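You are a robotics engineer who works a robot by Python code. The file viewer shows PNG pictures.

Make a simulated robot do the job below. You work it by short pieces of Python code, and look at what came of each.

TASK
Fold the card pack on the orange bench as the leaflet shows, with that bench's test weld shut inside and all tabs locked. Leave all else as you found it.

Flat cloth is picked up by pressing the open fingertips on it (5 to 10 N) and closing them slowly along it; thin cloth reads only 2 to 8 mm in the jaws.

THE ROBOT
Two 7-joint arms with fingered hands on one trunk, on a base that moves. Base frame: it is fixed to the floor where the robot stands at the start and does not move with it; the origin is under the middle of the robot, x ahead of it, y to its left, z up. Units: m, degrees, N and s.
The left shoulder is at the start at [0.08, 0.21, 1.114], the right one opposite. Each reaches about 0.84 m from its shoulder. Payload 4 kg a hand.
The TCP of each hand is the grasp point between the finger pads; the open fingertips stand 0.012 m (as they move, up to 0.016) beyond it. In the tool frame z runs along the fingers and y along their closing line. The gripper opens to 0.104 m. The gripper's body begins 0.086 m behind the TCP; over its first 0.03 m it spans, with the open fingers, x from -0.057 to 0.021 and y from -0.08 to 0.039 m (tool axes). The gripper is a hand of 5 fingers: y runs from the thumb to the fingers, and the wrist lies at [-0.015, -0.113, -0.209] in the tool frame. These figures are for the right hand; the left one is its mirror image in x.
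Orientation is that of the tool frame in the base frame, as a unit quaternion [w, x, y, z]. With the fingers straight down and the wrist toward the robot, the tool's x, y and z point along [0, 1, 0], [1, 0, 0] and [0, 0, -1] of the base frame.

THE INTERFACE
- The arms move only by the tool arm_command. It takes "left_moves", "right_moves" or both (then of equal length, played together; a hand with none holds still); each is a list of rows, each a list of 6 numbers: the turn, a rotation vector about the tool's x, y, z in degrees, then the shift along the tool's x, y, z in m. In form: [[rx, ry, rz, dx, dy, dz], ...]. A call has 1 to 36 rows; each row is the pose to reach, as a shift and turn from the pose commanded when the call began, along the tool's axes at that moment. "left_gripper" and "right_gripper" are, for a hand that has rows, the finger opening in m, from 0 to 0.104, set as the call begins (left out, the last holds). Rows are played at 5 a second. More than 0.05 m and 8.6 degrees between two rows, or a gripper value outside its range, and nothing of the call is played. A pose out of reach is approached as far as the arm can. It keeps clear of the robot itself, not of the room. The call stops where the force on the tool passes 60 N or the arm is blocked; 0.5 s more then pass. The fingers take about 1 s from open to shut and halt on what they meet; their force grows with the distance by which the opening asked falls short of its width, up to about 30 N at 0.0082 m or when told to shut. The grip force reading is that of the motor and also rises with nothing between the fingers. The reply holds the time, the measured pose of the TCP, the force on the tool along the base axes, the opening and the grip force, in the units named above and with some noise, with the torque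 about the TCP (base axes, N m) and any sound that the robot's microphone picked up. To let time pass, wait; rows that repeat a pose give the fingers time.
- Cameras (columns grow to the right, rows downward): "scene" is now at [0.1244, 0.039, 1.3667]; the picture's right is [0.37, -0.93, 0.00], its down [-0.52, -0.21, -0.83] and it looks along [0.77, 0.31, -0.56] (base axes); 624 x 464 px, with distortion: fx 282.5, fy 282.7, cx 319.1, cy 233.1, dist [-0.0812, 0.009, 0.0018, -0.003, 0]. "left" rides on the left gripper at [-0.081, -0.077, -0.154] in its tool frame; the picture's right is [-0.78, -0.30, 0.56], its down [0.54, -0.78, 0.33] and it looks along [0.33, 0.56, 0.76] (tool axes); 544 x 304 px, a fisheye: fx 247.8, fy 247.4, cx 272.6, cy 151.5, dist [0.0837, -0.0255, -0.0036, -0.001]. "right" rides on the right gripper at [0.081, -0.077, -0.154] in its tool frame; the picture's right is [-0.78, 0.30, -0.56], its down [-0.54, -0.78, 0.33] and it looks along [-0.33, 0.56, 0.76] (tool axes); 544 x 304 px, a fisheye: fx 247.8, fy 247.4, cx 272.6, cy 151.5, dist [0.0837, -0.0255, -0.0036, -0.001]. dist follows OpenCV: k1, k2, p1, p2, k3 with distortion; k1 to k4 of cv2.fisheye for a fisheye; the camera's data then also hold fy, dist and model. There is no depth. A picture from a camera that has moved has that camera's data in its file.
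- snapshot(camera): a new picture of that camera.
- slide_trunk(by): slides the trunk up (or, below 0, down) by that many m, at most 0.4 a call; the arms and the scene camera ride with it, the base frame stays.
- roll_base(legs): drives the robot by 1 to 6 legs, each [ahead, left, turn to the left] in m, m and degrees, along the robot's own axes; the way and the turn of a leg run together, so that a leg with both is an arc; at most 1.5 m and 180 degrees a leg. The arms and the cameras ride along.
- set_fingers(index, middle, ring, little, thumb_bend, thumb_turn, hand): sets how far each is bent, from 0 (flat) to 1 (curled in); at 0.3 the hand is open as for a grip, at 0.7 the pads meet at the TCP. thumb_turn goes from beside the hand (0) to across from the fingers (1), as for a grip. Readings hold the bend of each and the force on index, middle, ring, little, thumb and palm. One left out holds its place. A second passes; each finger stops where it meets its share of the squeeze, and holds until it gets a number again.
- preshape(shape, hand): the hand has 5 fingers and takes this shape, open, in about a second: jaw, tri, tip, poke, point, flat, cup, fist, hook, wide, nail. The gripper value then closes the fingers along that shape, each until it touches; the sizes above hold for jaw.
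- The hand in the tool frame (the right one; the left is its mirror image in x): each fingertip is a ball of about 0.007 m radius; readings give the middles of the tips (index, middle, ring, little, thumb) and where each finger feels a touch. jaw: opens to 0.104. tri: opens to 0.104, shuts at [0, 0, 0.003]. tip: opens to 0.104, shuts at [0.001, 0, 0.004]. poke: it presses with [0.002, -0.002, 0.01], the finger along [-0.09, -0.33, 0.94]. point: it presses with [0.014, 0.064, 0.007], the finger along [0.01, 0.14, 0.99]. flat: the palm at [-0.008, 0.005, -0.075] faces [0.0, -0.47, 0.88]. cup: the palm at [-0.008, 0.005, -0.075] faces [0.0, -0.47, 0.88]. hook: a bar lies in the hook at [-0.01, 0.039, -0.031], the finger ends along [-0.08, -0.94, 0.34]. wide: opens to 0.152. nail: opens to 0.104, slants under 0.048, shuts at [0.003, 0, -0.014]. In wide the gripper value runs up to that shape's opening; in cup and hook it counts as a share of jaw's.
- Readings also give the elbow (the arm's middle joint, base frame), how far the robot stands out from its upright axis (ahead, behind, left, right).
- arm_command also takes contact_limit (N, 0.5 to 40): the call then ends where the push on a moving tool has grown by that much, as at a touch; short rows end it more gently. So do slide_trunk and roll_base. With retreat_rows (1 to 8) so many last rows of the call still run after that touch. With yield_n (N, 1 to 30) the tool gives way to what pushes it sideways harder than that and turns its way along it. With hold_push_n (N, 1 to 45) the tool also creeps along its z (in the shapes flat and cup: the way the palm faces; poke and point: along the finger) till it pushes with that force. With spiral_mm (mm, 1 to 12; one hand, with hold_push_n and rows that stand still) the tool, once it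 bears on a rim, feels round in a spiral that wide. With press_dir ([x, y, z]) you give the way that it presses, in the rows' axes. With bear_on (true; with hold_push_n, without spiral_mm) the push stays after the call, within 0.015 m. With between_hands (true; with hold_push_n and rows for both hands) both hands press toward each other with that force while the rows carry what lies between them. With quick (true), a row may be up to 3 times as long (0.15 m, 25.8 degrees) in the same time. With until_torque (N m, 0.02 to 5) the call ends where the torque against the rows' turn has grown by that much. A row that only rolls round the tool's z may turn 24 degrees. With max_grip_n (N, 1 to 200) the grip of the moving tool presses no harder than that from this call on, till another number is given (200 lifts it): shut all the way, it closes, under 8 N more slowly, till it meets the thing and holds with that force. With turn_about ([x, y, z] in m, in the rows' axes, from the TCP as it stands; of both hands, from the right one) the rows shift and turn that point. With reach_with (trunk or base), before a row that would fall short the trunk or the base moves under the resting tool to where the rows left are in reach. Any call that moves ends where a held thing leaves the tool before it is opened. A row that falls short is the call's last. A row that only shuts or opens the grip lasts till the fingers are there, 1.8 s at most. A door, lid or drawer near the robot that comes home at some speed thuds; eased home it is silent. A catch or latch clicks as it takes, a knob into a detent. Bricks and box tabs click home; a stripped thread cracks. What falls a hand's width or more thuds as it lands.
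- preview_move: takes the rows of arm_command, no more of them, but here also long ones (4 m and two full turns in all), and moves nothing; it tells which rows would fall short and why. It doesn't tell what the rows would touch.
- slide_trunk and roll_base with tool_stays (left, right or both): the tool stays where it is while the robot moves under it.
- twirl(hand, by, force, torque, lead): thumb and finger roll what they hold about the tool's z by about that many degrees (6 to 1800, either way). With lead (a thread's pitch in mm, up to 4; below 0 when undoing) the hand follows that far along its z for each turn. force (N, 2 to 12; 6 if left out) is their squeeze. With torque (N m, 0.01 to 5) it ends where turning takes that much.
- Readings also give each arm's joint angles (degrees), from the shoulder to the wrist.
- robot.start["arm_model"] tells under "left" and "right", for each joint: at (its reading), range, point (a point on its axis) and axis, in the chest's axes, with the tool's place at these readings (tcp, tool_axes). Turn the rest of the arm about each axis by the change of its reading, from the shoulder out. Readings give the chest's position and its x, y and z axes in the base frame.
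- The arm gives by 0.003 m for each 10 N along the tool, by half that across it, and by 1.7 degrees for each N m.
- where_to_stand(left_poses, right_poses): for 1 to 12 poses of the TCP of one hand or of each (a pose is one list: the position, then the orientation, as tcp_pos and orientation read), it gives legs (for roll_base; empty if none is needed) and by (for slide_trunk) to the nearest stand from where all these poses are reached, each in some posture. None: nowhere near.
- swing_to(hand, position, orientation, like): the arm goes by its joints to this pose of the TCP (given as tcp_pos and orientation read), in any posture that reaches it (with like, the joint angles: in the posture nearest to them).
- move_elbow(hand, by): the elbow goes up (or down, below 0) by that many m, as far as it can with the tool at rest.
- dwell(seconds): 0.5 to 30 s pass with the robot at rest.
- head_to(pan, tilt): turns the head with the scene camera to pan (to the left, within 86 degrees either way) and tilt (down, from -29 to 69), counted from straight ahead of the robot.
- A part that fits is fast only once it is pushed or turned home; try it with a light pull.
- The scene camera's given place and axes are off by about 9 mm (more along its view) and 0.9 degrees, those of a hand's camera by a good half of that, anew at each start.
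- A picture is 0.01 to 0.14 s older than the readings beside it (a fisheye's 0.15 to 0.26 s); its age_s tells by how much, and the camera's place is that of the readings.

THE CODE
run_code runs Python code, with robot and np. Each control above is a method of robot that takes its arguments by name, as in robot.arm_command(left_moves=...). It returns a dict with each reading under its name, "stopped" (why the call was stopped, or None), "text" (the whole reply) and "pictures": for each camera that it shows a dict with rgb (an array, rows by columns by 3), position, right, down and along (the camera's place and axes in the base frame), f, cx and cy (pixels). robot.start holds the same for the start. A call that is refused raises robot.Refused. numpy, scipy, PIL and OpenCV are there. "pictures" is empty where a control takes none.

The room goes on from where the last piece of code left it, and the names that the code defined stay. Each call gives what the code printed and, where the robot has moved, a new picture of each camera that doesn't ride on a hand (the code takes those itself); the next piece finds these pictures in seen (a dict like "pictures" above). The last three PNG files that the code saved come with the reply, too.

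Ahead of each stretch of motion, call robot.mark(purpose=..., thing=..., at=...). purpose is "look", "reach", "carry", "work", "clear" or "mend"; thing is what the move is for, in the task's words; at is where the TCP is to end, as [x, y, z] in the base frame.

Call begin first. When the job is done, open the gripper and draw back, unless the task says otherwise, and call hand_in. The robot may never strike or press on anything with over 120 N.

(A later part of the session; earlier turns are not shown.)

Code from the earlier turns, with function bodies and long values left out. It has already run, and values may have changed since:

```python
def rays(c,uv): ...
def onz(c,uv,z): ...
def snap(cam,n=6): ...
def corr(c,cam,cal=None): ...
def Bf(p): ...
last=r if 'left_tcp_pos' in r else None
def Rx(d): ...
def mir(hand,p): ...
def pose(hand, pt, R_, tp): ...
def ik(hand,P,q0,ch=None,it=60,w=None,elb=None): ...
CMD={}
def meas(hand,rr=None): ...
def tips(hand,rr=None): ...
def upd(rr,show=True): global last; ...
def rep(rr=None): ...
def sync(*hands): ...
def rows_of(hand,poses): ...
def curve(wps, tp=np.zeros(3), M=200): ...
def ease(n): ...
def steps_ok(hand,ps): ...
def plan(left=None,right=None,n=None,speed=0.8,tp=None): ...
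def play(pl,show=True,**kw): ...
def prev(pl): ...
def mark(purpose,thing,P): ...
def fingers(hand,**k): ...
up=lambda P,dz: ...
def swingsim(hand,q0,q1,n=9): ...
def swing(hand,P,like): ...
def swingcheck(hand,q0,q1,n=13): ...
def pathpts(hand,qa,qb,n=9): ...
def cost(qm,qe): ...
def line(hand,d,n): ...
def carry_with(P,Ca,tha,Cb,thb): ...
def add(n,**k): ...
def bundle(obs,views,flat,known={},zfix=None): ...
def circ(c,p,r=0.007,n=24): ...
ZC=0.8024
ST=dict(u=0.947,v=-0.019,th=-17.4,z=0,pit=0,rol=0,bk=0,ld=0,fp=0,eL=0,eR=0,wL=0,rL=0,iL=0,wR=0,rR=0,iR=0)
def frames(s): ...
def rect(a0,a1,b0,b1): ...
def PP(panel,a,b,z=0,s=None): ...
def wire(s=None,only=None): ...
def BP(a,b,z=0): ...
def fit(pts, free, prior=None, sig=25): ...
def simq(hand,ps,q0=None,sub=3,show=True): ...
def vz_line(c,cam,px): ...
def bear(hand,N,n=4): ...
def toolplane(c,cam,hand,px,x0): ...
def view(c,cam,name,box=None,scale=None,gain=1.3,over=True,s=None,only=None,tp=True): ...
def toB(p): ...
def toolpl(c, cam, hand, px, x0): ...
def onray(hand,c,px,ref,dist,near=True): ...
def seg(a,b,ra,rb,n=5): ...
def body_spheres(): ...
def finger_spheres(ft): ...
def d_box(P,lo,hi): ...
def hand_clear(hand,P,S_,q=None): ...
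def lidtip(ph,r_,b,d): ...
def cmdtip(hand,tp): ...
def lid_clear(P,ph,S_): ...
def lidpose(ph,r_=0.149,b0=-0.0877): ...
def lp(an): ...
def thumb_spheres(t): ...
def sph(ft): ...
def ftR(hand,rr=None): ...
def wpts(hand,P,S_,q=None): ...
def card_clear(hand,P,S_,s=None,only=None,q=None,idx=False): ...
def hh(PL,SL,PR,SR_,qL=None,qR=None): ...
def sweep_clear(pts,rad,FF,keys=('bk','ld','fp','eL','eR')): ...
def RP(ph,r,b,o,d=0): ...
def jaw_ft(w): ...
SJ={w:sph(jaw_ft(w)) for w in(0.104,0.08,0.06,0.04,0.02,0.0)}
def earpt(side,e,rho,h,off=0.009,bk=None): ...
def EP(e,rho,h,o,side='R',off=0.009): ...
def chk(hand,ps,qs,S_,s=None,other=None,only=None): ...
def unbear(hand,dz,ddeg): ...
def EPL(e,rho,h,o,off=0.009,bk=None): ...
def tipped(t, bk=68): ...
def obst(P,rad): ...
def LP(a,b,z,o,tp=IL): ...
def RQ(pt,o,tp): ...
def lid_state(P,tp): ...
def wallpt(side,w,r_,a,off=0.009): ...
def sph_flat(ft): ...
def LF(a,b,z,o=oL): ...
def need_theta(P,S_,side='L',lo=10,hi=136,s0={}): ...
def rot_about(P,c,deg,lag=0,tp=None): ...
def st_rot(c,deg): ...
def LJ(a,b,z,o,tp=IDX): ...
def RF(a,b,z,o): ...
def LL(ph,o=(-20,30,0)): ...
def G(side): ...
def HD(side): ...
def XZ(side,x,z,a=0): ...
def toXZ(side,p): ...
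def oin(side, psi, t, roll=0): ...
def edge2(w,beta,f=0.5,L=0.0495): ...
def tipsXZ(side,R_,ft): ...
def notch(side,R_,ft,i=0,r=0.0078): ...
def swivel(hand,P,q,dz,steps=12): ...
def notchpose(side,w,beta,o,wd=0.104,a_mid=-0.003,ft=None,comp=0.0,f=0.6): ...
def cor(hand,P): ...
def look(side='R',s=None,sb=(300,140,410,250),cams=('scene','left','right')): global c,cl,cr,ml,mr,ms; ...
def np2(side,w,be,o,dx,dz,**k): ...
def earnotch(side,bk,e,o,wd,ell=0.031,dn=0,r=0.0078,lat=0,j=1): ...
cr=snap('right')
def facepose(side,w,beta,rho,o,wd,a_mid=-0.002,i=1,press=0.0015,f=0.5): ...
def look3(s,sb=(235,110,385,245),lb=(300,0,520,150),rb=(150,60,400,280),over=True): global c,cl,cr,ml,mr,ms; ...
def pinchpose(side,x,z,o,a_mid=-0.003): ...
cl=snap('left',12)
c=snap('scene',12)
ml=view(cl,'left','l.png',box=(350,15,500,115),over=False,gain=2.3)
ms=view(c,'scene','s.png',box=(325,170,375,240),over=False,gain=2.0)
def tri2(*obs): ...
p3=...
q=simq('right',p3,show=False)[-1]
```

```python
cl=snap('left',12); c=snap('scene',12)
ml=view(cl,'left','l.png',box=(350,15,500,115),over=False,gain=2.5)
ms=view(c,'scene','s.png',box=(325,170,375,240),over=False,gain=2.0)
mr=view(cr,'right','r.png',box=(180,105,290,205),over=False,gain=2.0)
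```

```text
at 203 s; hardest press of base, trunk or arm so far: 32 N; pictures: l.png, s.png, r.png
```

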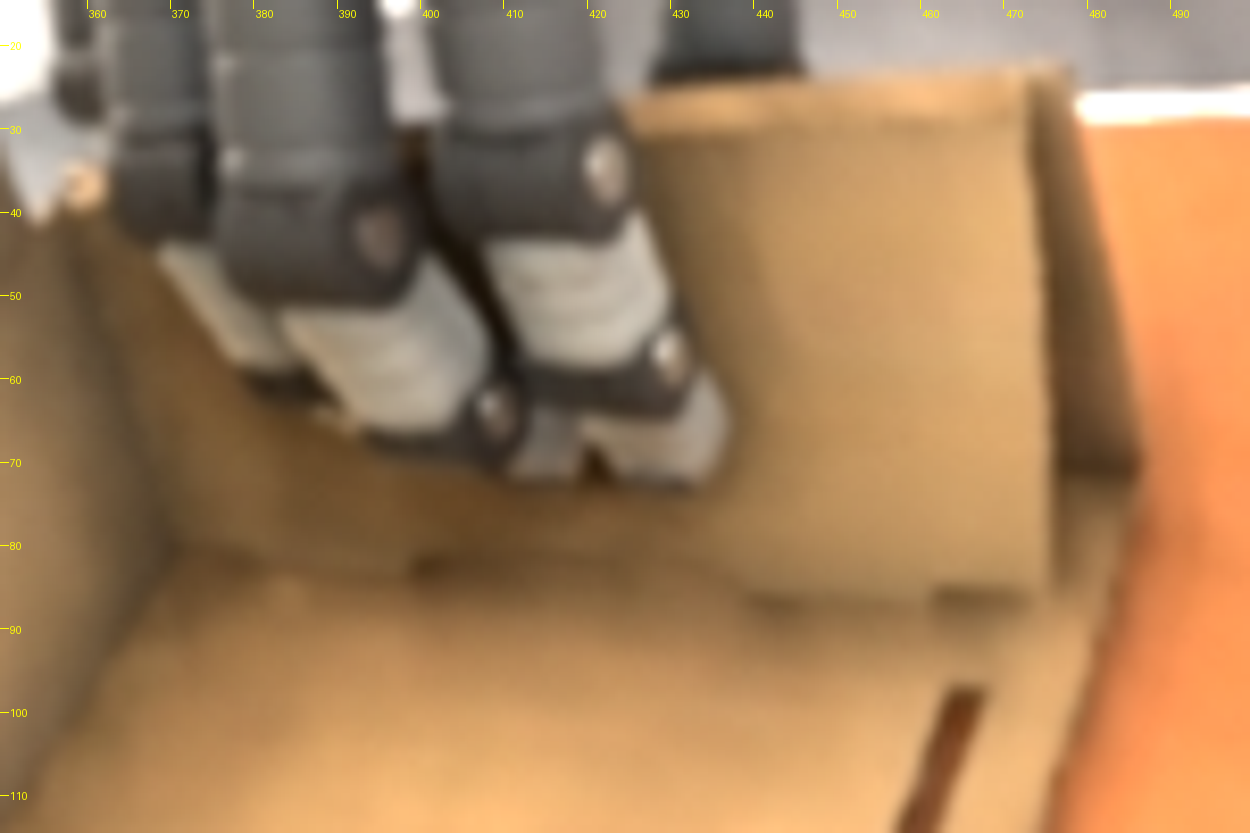

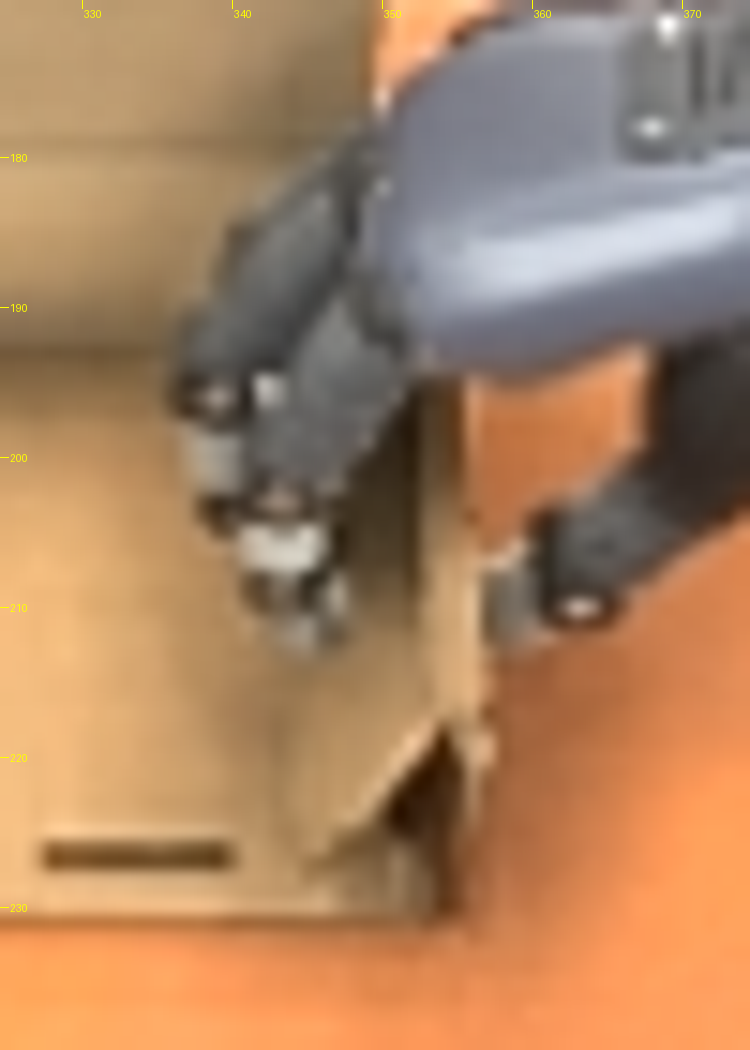

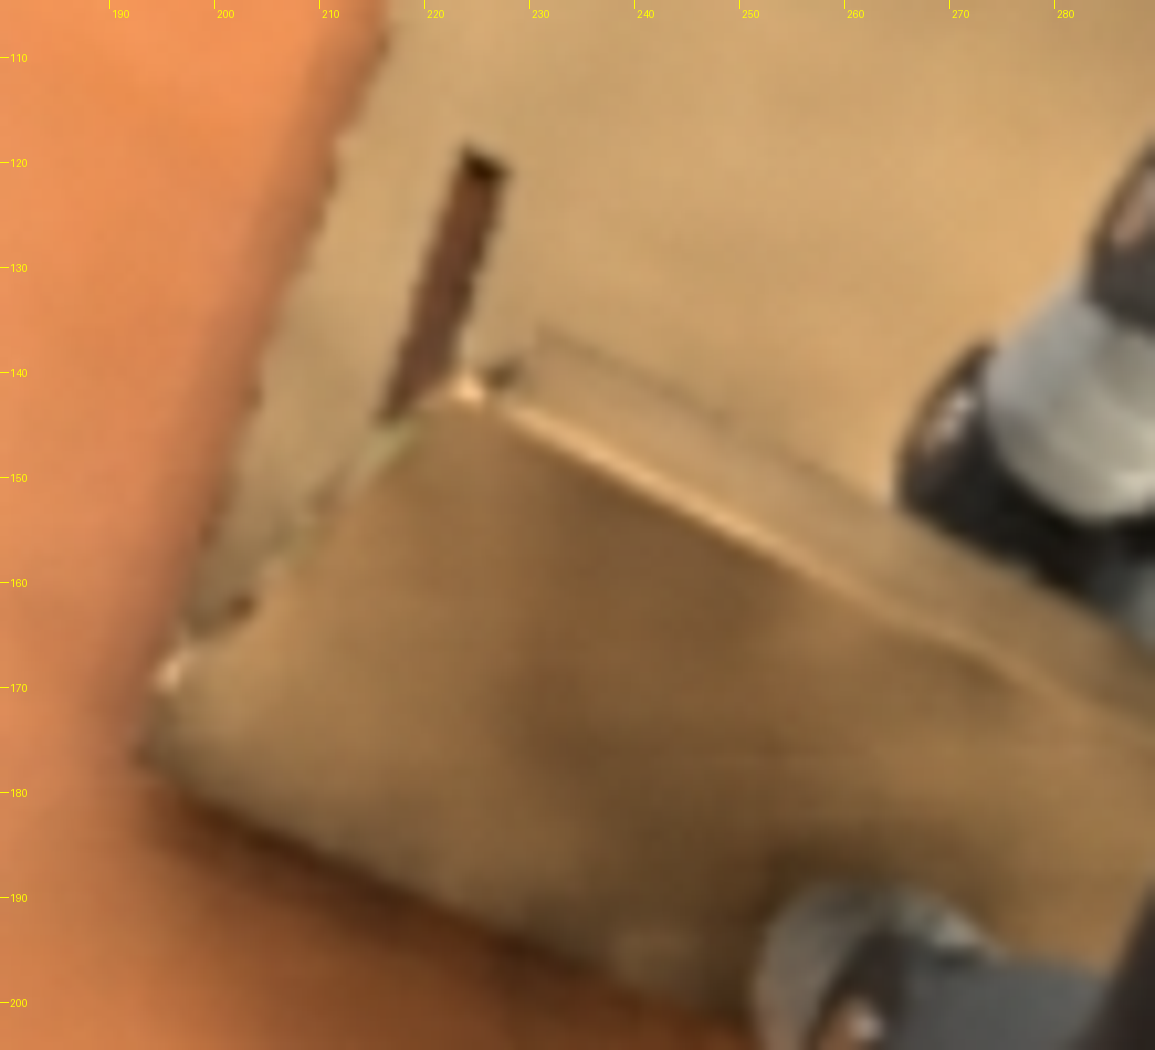

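```python
for nm,a_,b_ in[('bottom',(1048,585),(305,865)),('rim in',(1028,118),(437,722)),('wall top',(1068,68),(487,745)),('hinge',(1140,470),(455,920)),('slot end',(965,688),(237,856))]:
    X,e=tri2((cl,'left',ml(*a_)),(c,'scene',ms(*b_))); print(nm,toXZ('R',X).round(4),e)
print(last['right_torque'],toXZ('R',CMD['right'][0]).round(4))
q0=np.array(last['right_joint angles'])
for o in[(82,11,0),(82,14,0),(76,14,0),(76,14,-5),(82,14,-8),(80,18,-10)]:
    P=pinchpose('R',0.011,0.024,o); q=ik('right',P,q0)[0]; print(o,hand_clear('right',P,SJ[0.015],q),q.round())
```

```text
bottom [-0.0236  0.0073 -0.0591] [0.9, 0.9]
rim in [-0.0053  0.0527 -0.0625] [0.2, 0.2]
wall top [ 0.0028  0.0529 -0.0663] [0.6, 0.6]
hinge [ 0.0029  0.0007 -0.0643] [0.0, 0.0]
slot end [-0.0346  0.0009 -0.0518] [0.2, 0.2]
[-0.18, -0.01, 0.25] [ 0.0017  0.0265 -0.0148]
(82, 11, 0) {'bench': 0.0125, 'slab': 0.061, 'helm': 0.0148, 'leaf': 0.2852, 'weld': 0.1547} [ 37.  59. -73.  56. 102. -66. -74.]
(82, 14, 0) {'bench': 0.0117, 'slab': 0.0588, 'helm': 0.0139, 'leaf': 0.287, 'weld': 0.1554} [ 37.  58. -72.  55. 104. -67. -77.]
(76, 14, 0) {'bench': 0.0117, 'slab': 0.0615, 'helm': 0.0217, 'leaf': 0.289, 'weld': 0.1563} [ 41.  56. -74.  61. 100. -61. -70.]
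(76, 14, -5) {'bench': 0.0118, 'slab': 0.0622, 'helm': 0.0258, 'leaf': 0.288, 'weld': 0.1543} [ 43.  55. -75.  65.  97. -58. -71.]
(82, 14, -8) {'bench': 0.0118, 'slab': 0.0595, 'helm': 0.0242, 'leaf': 0.2859, 'weld': 0.1512} [ 42.  55. -74.  63.  99. -61. -79.]
(80, 18, -10) {'bench': 0.0109, 'slab': 0.058, 'helm': 0.0263, 'leaf': 0.2885, 'weld': 0.1516} [ 44.  52. -73.  64. 100. -59. -82.]
at 203 s; hardest press of base, trunk or arm so far: 32 N; pictures: none, as the robot has not moved
```

```python
ST['v']-=0.0026; ST['u']+=0.0004
I_=np.array([0.006,0.0245,0.0035]); print(last['right_fingertips'],toXZ('R',tips('right')[0]).round(4))
def idxpose(side,x,z,a,o,tp): return pose(HD(side),XZ(side,x,z,a),oin(side,*o),tp)
x0,z0,a0=toXZ('R',tips('right')[0])
p4=[cor('right',idxpose('R',x,z,a0,o,I_)) for x,z,o in[(x0-0.001,0.0245,(82,6,0)),(x0-0.002,0.0225,(82,-1,0)),(x0-0.0025,0.0205,(83,-8,0)),(x0-0.003,0.019,(84,-14,0)),(x0-0.0035,0.0185,(84,-18,0)),(x0-0.0035,0.0195,(84,-18,0))]]
PLm=meas('left'); qL=np.array(last['left_joint angles'])
for P,q in zip(p4,simq('right',p4,show=False)):
    print(toXZ('R',P[0]+P[1]@np.array([0,-0.007,0.003])).round(4),hand_clear('right',P,SJ[0.03],q),card_clear('right',P,SJ[0.03],None,['ld','fp'],q),hh(PLm,SJ[0.015],P,SJ[0.03],qL,q),q.round())
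print(steps_ok('right',p4)); prev({'right':p4})
```

```text
[[0.0063, 0.0234, 0.0041], [-0.0108, 0.0255, 0.004], [-0.0266, 0.0273, -0.0002], [-0.0414, 0.0248, -0.012], [-0.0008, -0.0065, 0.0004]] [-0.0256  0.0256 -0.0192]
[ 0.0046  0.0212 -0.0167] {'bench': 0.0139, 'slab': 0.0719, 'helm': 0.0303, 'leaf': 0.2673, 'weld': 0.1476} {'ld': 0.016, 'fp': 0.0521} 0.1269 [ 34.  62. -76.  57.  98. -65. -68.]
[ 0.0037  0.023  -0.0167] {'bench': 0.0161, 'slab': 0.0798, 'helm': 0.0451, 'leaf': 0.2624, 'weld': 0.1453} {'ld': 0.015, 'fp': 0.0446} 0.1227 [ 31.  65. -79.  57.  95. -66. -62.]
[ 0.0028  0.0249 -0.0161] {'bench': 0.0144, 'slab': 0.0878, 'helm': 0.0634, 'leaf': 0.258, 'weld': 0.1423} {'ld': 0.0143, 'fp': 0.0354} 0.1191 [ 27.  69. -82.  56.  92. -68. -57.]
[ 0.0016  0.0266 -0.0155] {'bench': 0.0131, 'slab': 0.0929, 'helm': 0.0805, 'leaf': 0.2533, 'weld': 0.1397} {'ld': 0.0129, 'fp': 0.0262} 0.1106 [ 24.  71. -84.  54.  90. -70. -54.]
[ 0.0004  0.0282 -0.0154] {'bench': 0.0128, 'slab': 0.096, 'helm': 0.088, 'leaf': 0.2475, 'weld': 0.1383} {'ld': 0.0116, 'fp': 0.0225} 0.1048 [ 21.  73. -85.  53.  88. -71. -52.]
[ 0.0004  0.0292 -0.0154] {'bench': 0.0138, 'slab': 0.0961, 'helm': 0.0881, 'leaf': 0.2475, 'weld': 0.1386} {'ld': 0.0115, 'fp': 0.0217} 0.1048 [ 21.  73. -85.  53.  88. -71. -51.]
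True
every row is in reach
right fingertips at the last pose, as now bent (base frame): [[0.905, 0.244, 0.822], [0.921, 0.249, 0.821], [0.936, 0.255, 0.824], [0.951, 0.259, 0.836], [0.915, 0.219, 0.834]]
at 203 s; hardest press of base, trunk or arm so far: 32 N; pictures: scene
```

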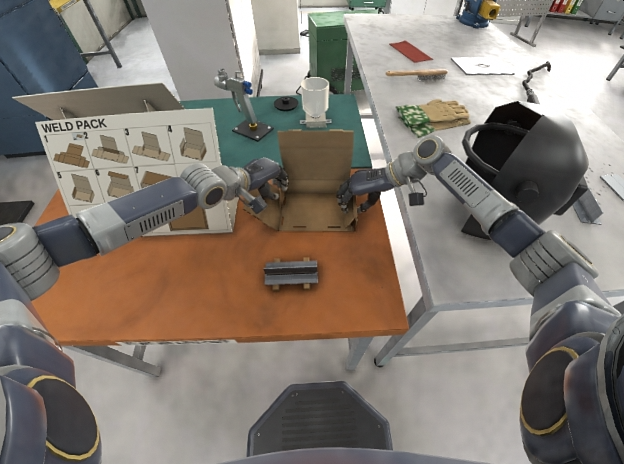

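```python
p4=[cor('right',idxpose('R',x,z,a0,o,I_)) for x,z,o in[(x0,0.0245,(82,6,0)),(x0,0.0225,(82,-1,0)),(x0,0.0205,(83,-8,0)),(x0,0.0195,(84,-14,0)),(x0,0.019,(84,-18,0)),(x0,0.020,(84,-18,0))]]
mark('work','right inner wall and its tabs',p4[-1])
rr=play({'right':p4},max_grip_n=5)
print([toXZ('R',t).round(4).tolist() for t in tips('right')],last['right_grip_width'],last['right_grasp_force'],last['right_bend'],Bf(last['right_torque']).round(2))
look3({},sb=(310,160,390,240),lb=(340,0,510,120),over=False)
```

```text
t 205.0 stopped: None
  > right_touch: [[0.0059, 0.0189, 0.0068], -, -, -, [0.0013, -0.006, 0.0012]]
  > right joints allow a turn about the tool's z of: [170.0, -40.0]
  > hardest press of base, trunk or arm so far: 32 N
  > stops so far: 1
left [0.9873 0.0934 0.8537] err [-1.5 -0.8  1.7] 0.3deg F [ 0.3 -0.3  1. ] ff [0.3, 0.0, 0.1, 0.1, 0.0, 0.0] q [39, 72, -102, 76, 66, -18, 10] elb [0.65 0.42 1.09]
right [ 0.9361 -0.1043  0.8326] err [-0.8 -1.9 -0.2] 0.7deg F [-0.5  0.8 -0.1] ff [3.0, 0.0, 0.0, 0.0, 2.2, 0.0] q [23, 73, -86, 55, 88, -72, -51] elb [ 0.7  -0.32  1.09]
[[-0.0232, 0.0189, -0.0193], [-0.0247, 0.0184, -0.0018], [-0.022, 0.0223, 0.0145], [-0.0218, 0.035, 0.03], [0.0108, 0.032, -0.0159]] 0.0249 3.0 [0.58, 0.55, 0.57, 0.6, 0.66, 1.0] [ 0.08 -0.02 -0.02]
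at 205 s; hardest press of base, trunk or arm so far: 32 N; pictures: scene, s.png, l.png, r.png
```

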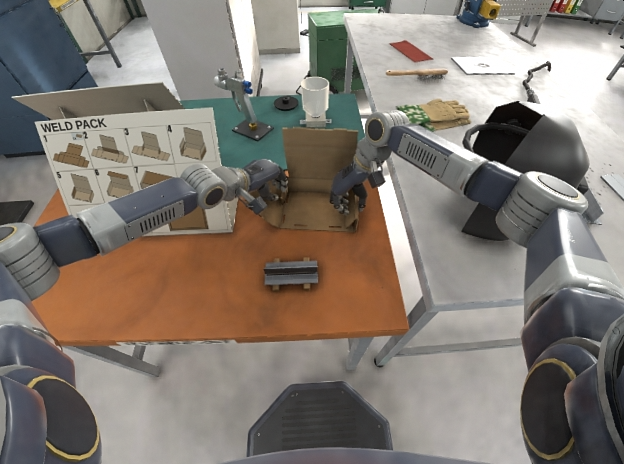

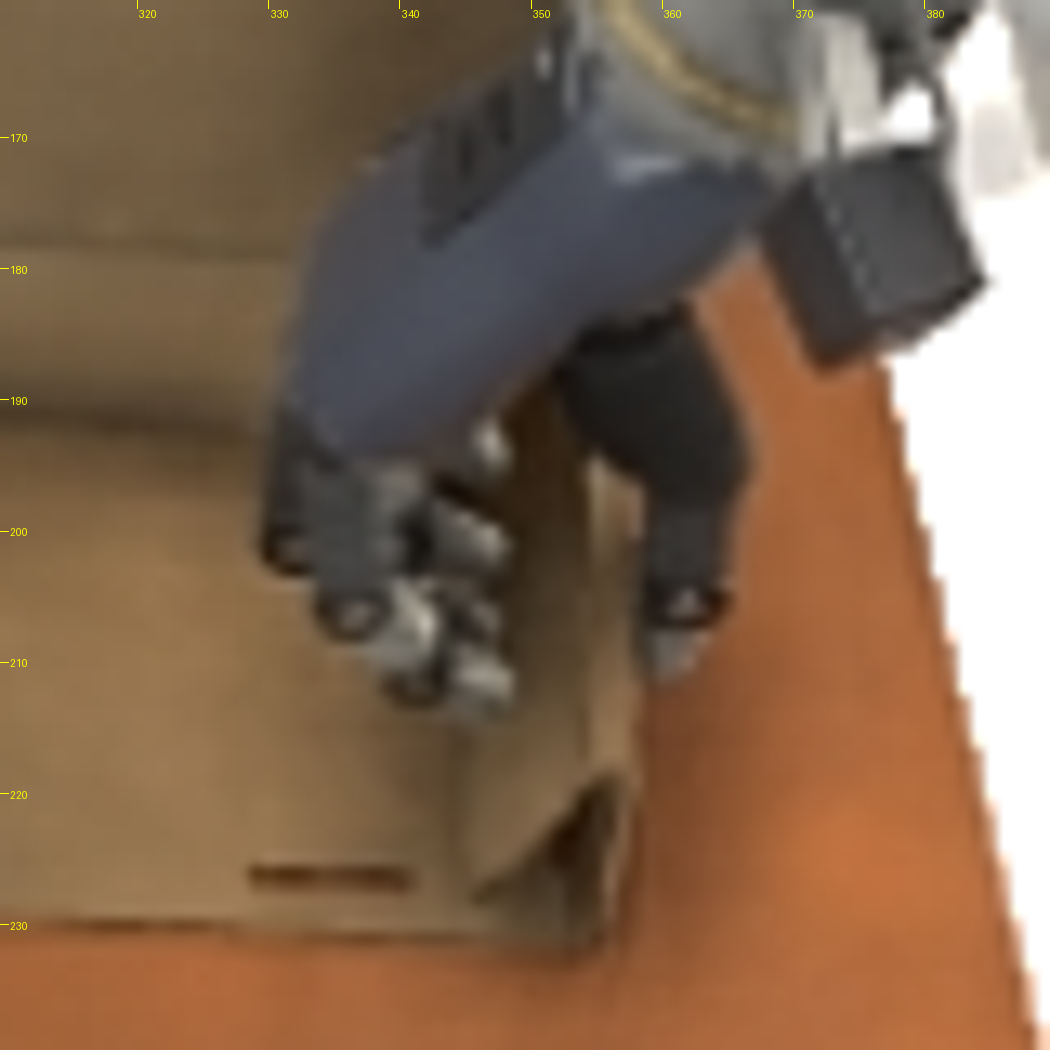

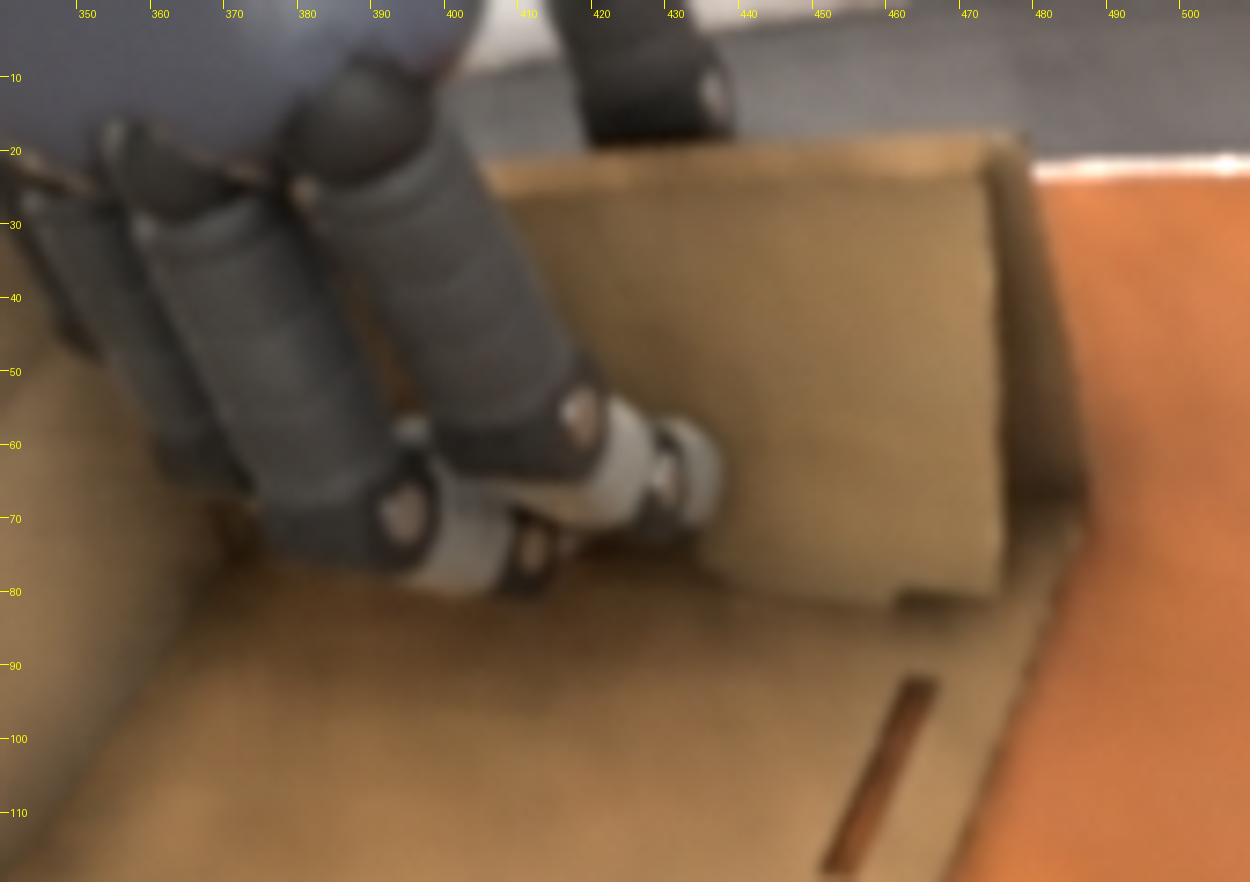

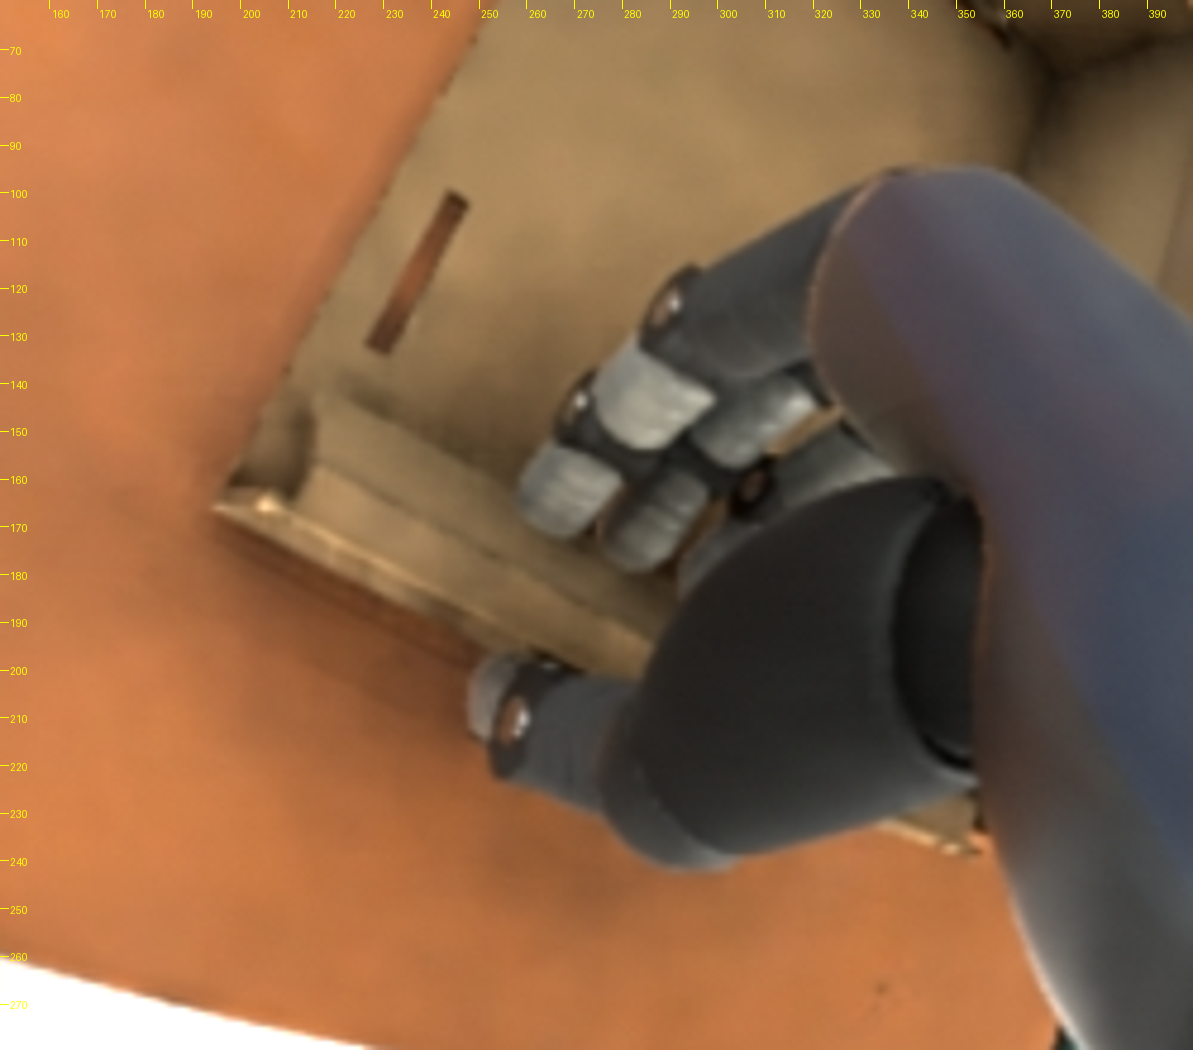

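```python
P=CMD['right']; mark('work','right inner wall and its tabs',P)
rr=play({'right':[P]*4},max_grip_n=22)
print([toXZ('R',t).round(4).tolist() for t in tips('right')],last['right_grip_width'],last['right_grasp_force'],last['right_bend'],Bf(last['right_torque']).round(2))
look3({},sb=(250,130,390,245),lb=(230,0,510,240),over=False)
```

```text
t 206.3 stopped: None
  > left_mean force: [-0.08, -0.1, 0.33]
  > right_mean force: [-0.1, -0.14, 0.72]
  > right_touch: [[0.0058, 0.0182, 0.0064], [-0.0136, 0.0231, 0.01], [-0.0279, 0.0201, 0.0052], -, [-0.0004, -0.0036, -0.0001]]
  > right joints allow a turn about the tool's z of: [170.0, -40.0]
  > hardest press of base, trunk or arm so far: 32 N
  > stops so far: 1
left [0.9873 0.0934 0.8537] err [-1.5 -0.8  1.7] 0.3deg F [ 0.2  0.8 -0.2] ff [0.0, 0.3, 0.1, 0.0, 0.0, 0.0] q [39, 72, -102, 76, 66, -18, 10] elb [0.65 0.42 1.09]
right [ 0.936  -0.1045  0.8327] err [-0.9 -2.1 -0.1] 0.5deg F [-0.1 -0.9  0.3] ff [8.2, 2.4, 1.3, 0.0, 12.6, 0.1] q [23, 73, -86, 55, 88, -72, -51] elb [ 0.7  -0.32  1.1 ]
[[-0.0218, 0.0191, -0.0197], [-0.024, 0.02, -0.0021], [-0.0203, 0.0233, 0.0139], [-0.0206, 0.0349, 0.0301], [0.0084, 0.0317, -0.0163]] 0.0233 15.2 [0.58, 0.56, 0.58, 0.6, 0.67, 1.0] [ 0.17 -0.05  0.06]
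at 206 s; hardest press of base, trunk or arm so far: 32 N; pictures: scene, s.png, l.png, r.png
```

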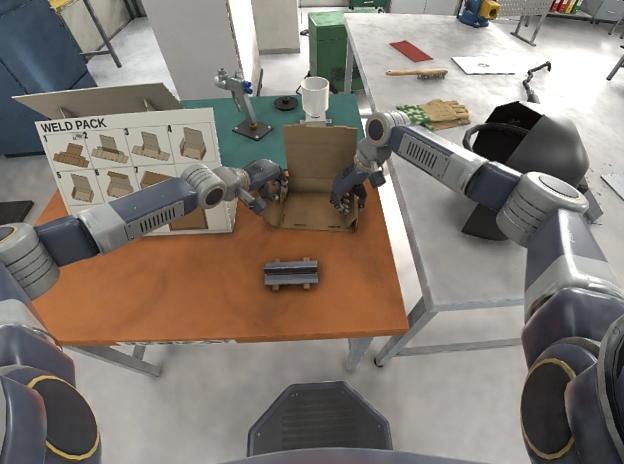

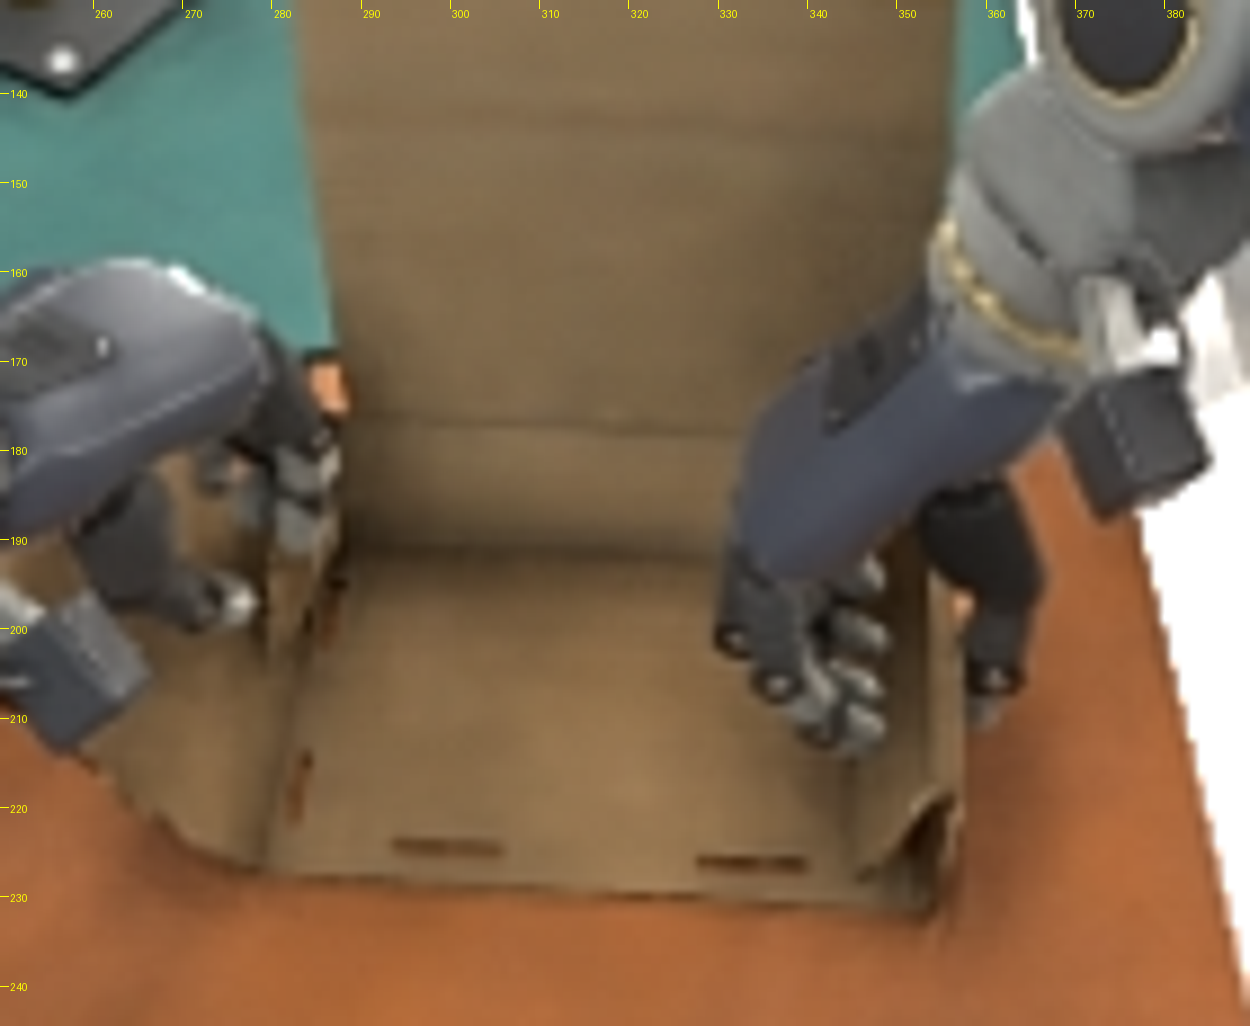

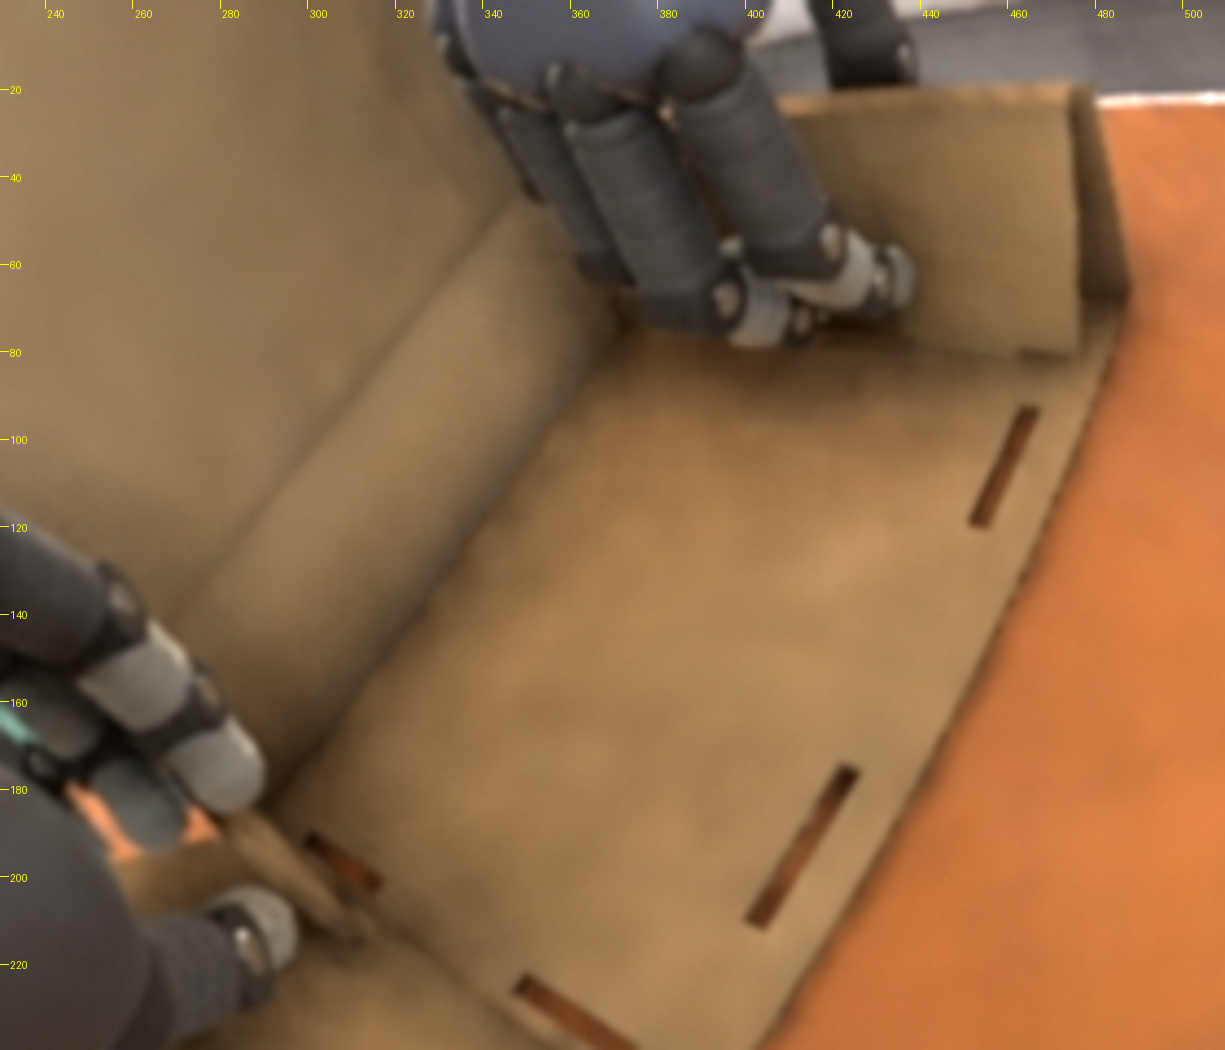

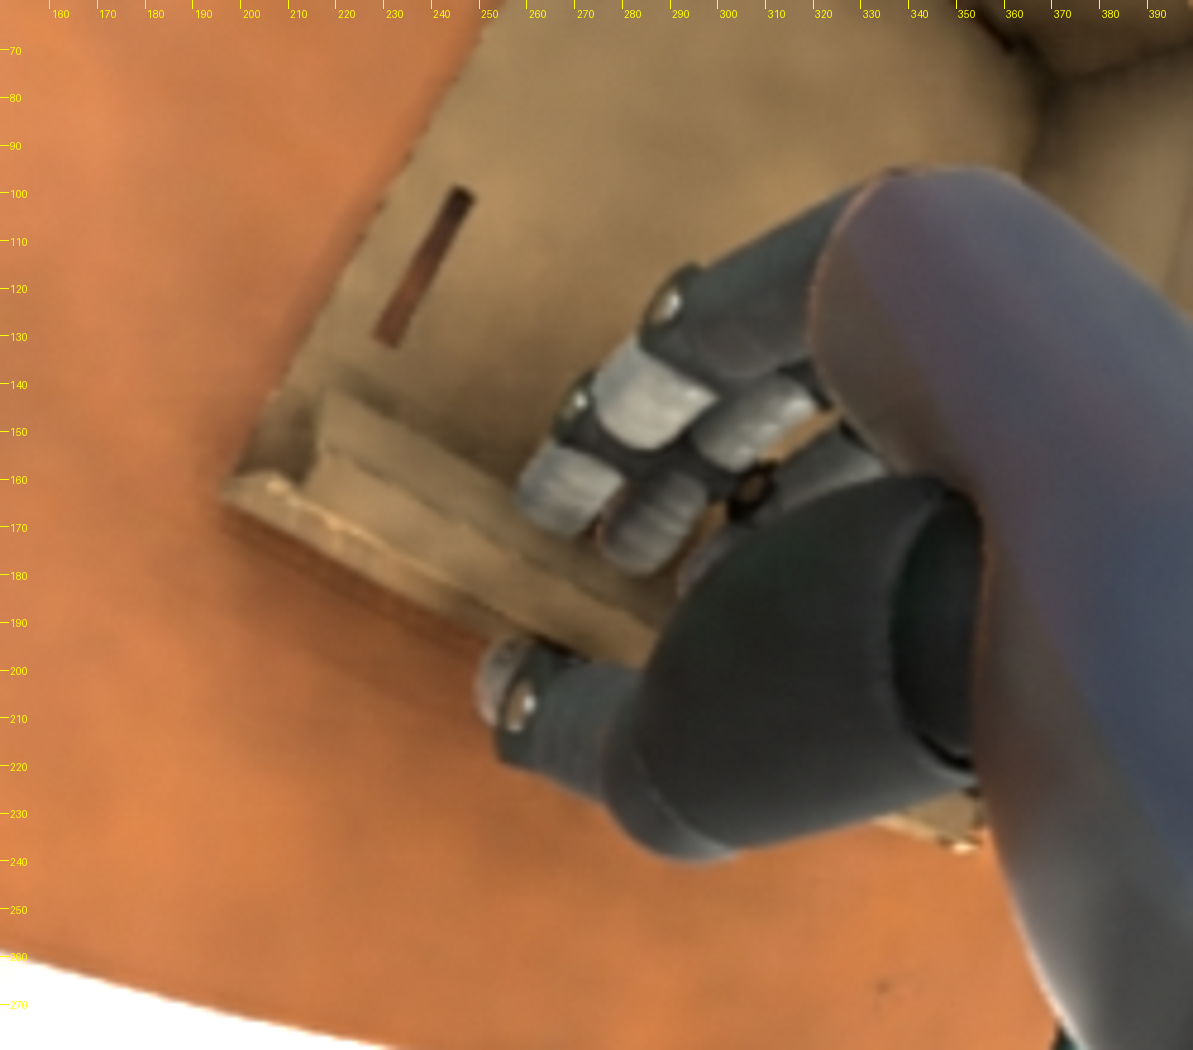

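```python
P=CMD['right']
rr=play({'right':[P]*7},max_grip_n=30)
print([toXZ('R',t).round(4).tolist() for t in tips('right')],last['right_grip_width'],last['right_grasp_force'],last['right_bend'],Bf(last['right_torque']).round(2))
look3({},sb=(310,160,390,240),lb=(350,0,500,110),rb=(170,90,370,260),over=False)
```

```text
t 207.8 stopped: None
  > left_mean force: [-0.06, 0.29, 0.0]
  > right_mean force: [0.08, 0.0, 0.27]
  > right_touch: [[0.0065, 0.015, 0.0053], [-0.0108, 0.0147, 0.0042], [-0.0281, 0.0152, 0.0012], -, [-0.0002, 0.0029, -0.0022]]
  > right joints allow a turn about the tool's z of: [170.0, -40.0]
  > hardest press of base, trunk or arm so far: 32 N
  > stops so far: 1
left [0.9873 0.0935 0.8537] err [-1.4 -0.7  1.7] 0.3deg F [ 0.2  0.  -0.9] ff [0.0, 0.2, 0.0, 0.0, 0.0, 0.0] q [39, 72, -102, 76, 66, -18, 10] elb [0.65 0.42 1.09]
right [ 0.9362 -0.1044  0.8326] err [-0.7 -2.  -0.2] 0.7deg F [-0.5  0.7 -0.7] ff [9.7, 1.4, 1.2, 0.0, 12.1, 0.1] q [23, 73, -86, 55, 88, -72, -51] elb [ 0.7  -0.32  1.09]
[[-0.0192, 0.0211, -0.0198], [-0.0201, 0.0214, -0.0019], [-0.0171, 0.0245, 0.0148], [-0.0196, 0.0354, 0.0295], [0.0002, 0.0301, -0.016]] 0.0194 20.6 [0.61, 0.61, 0.61, 0.63, 0.76, 1.0] [ 0.12 -0.    0.  ]
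at 208 s; hardest press of base, trunk or arm so far: 32 N; pictures: scene, s.png, l.png, r.png
```

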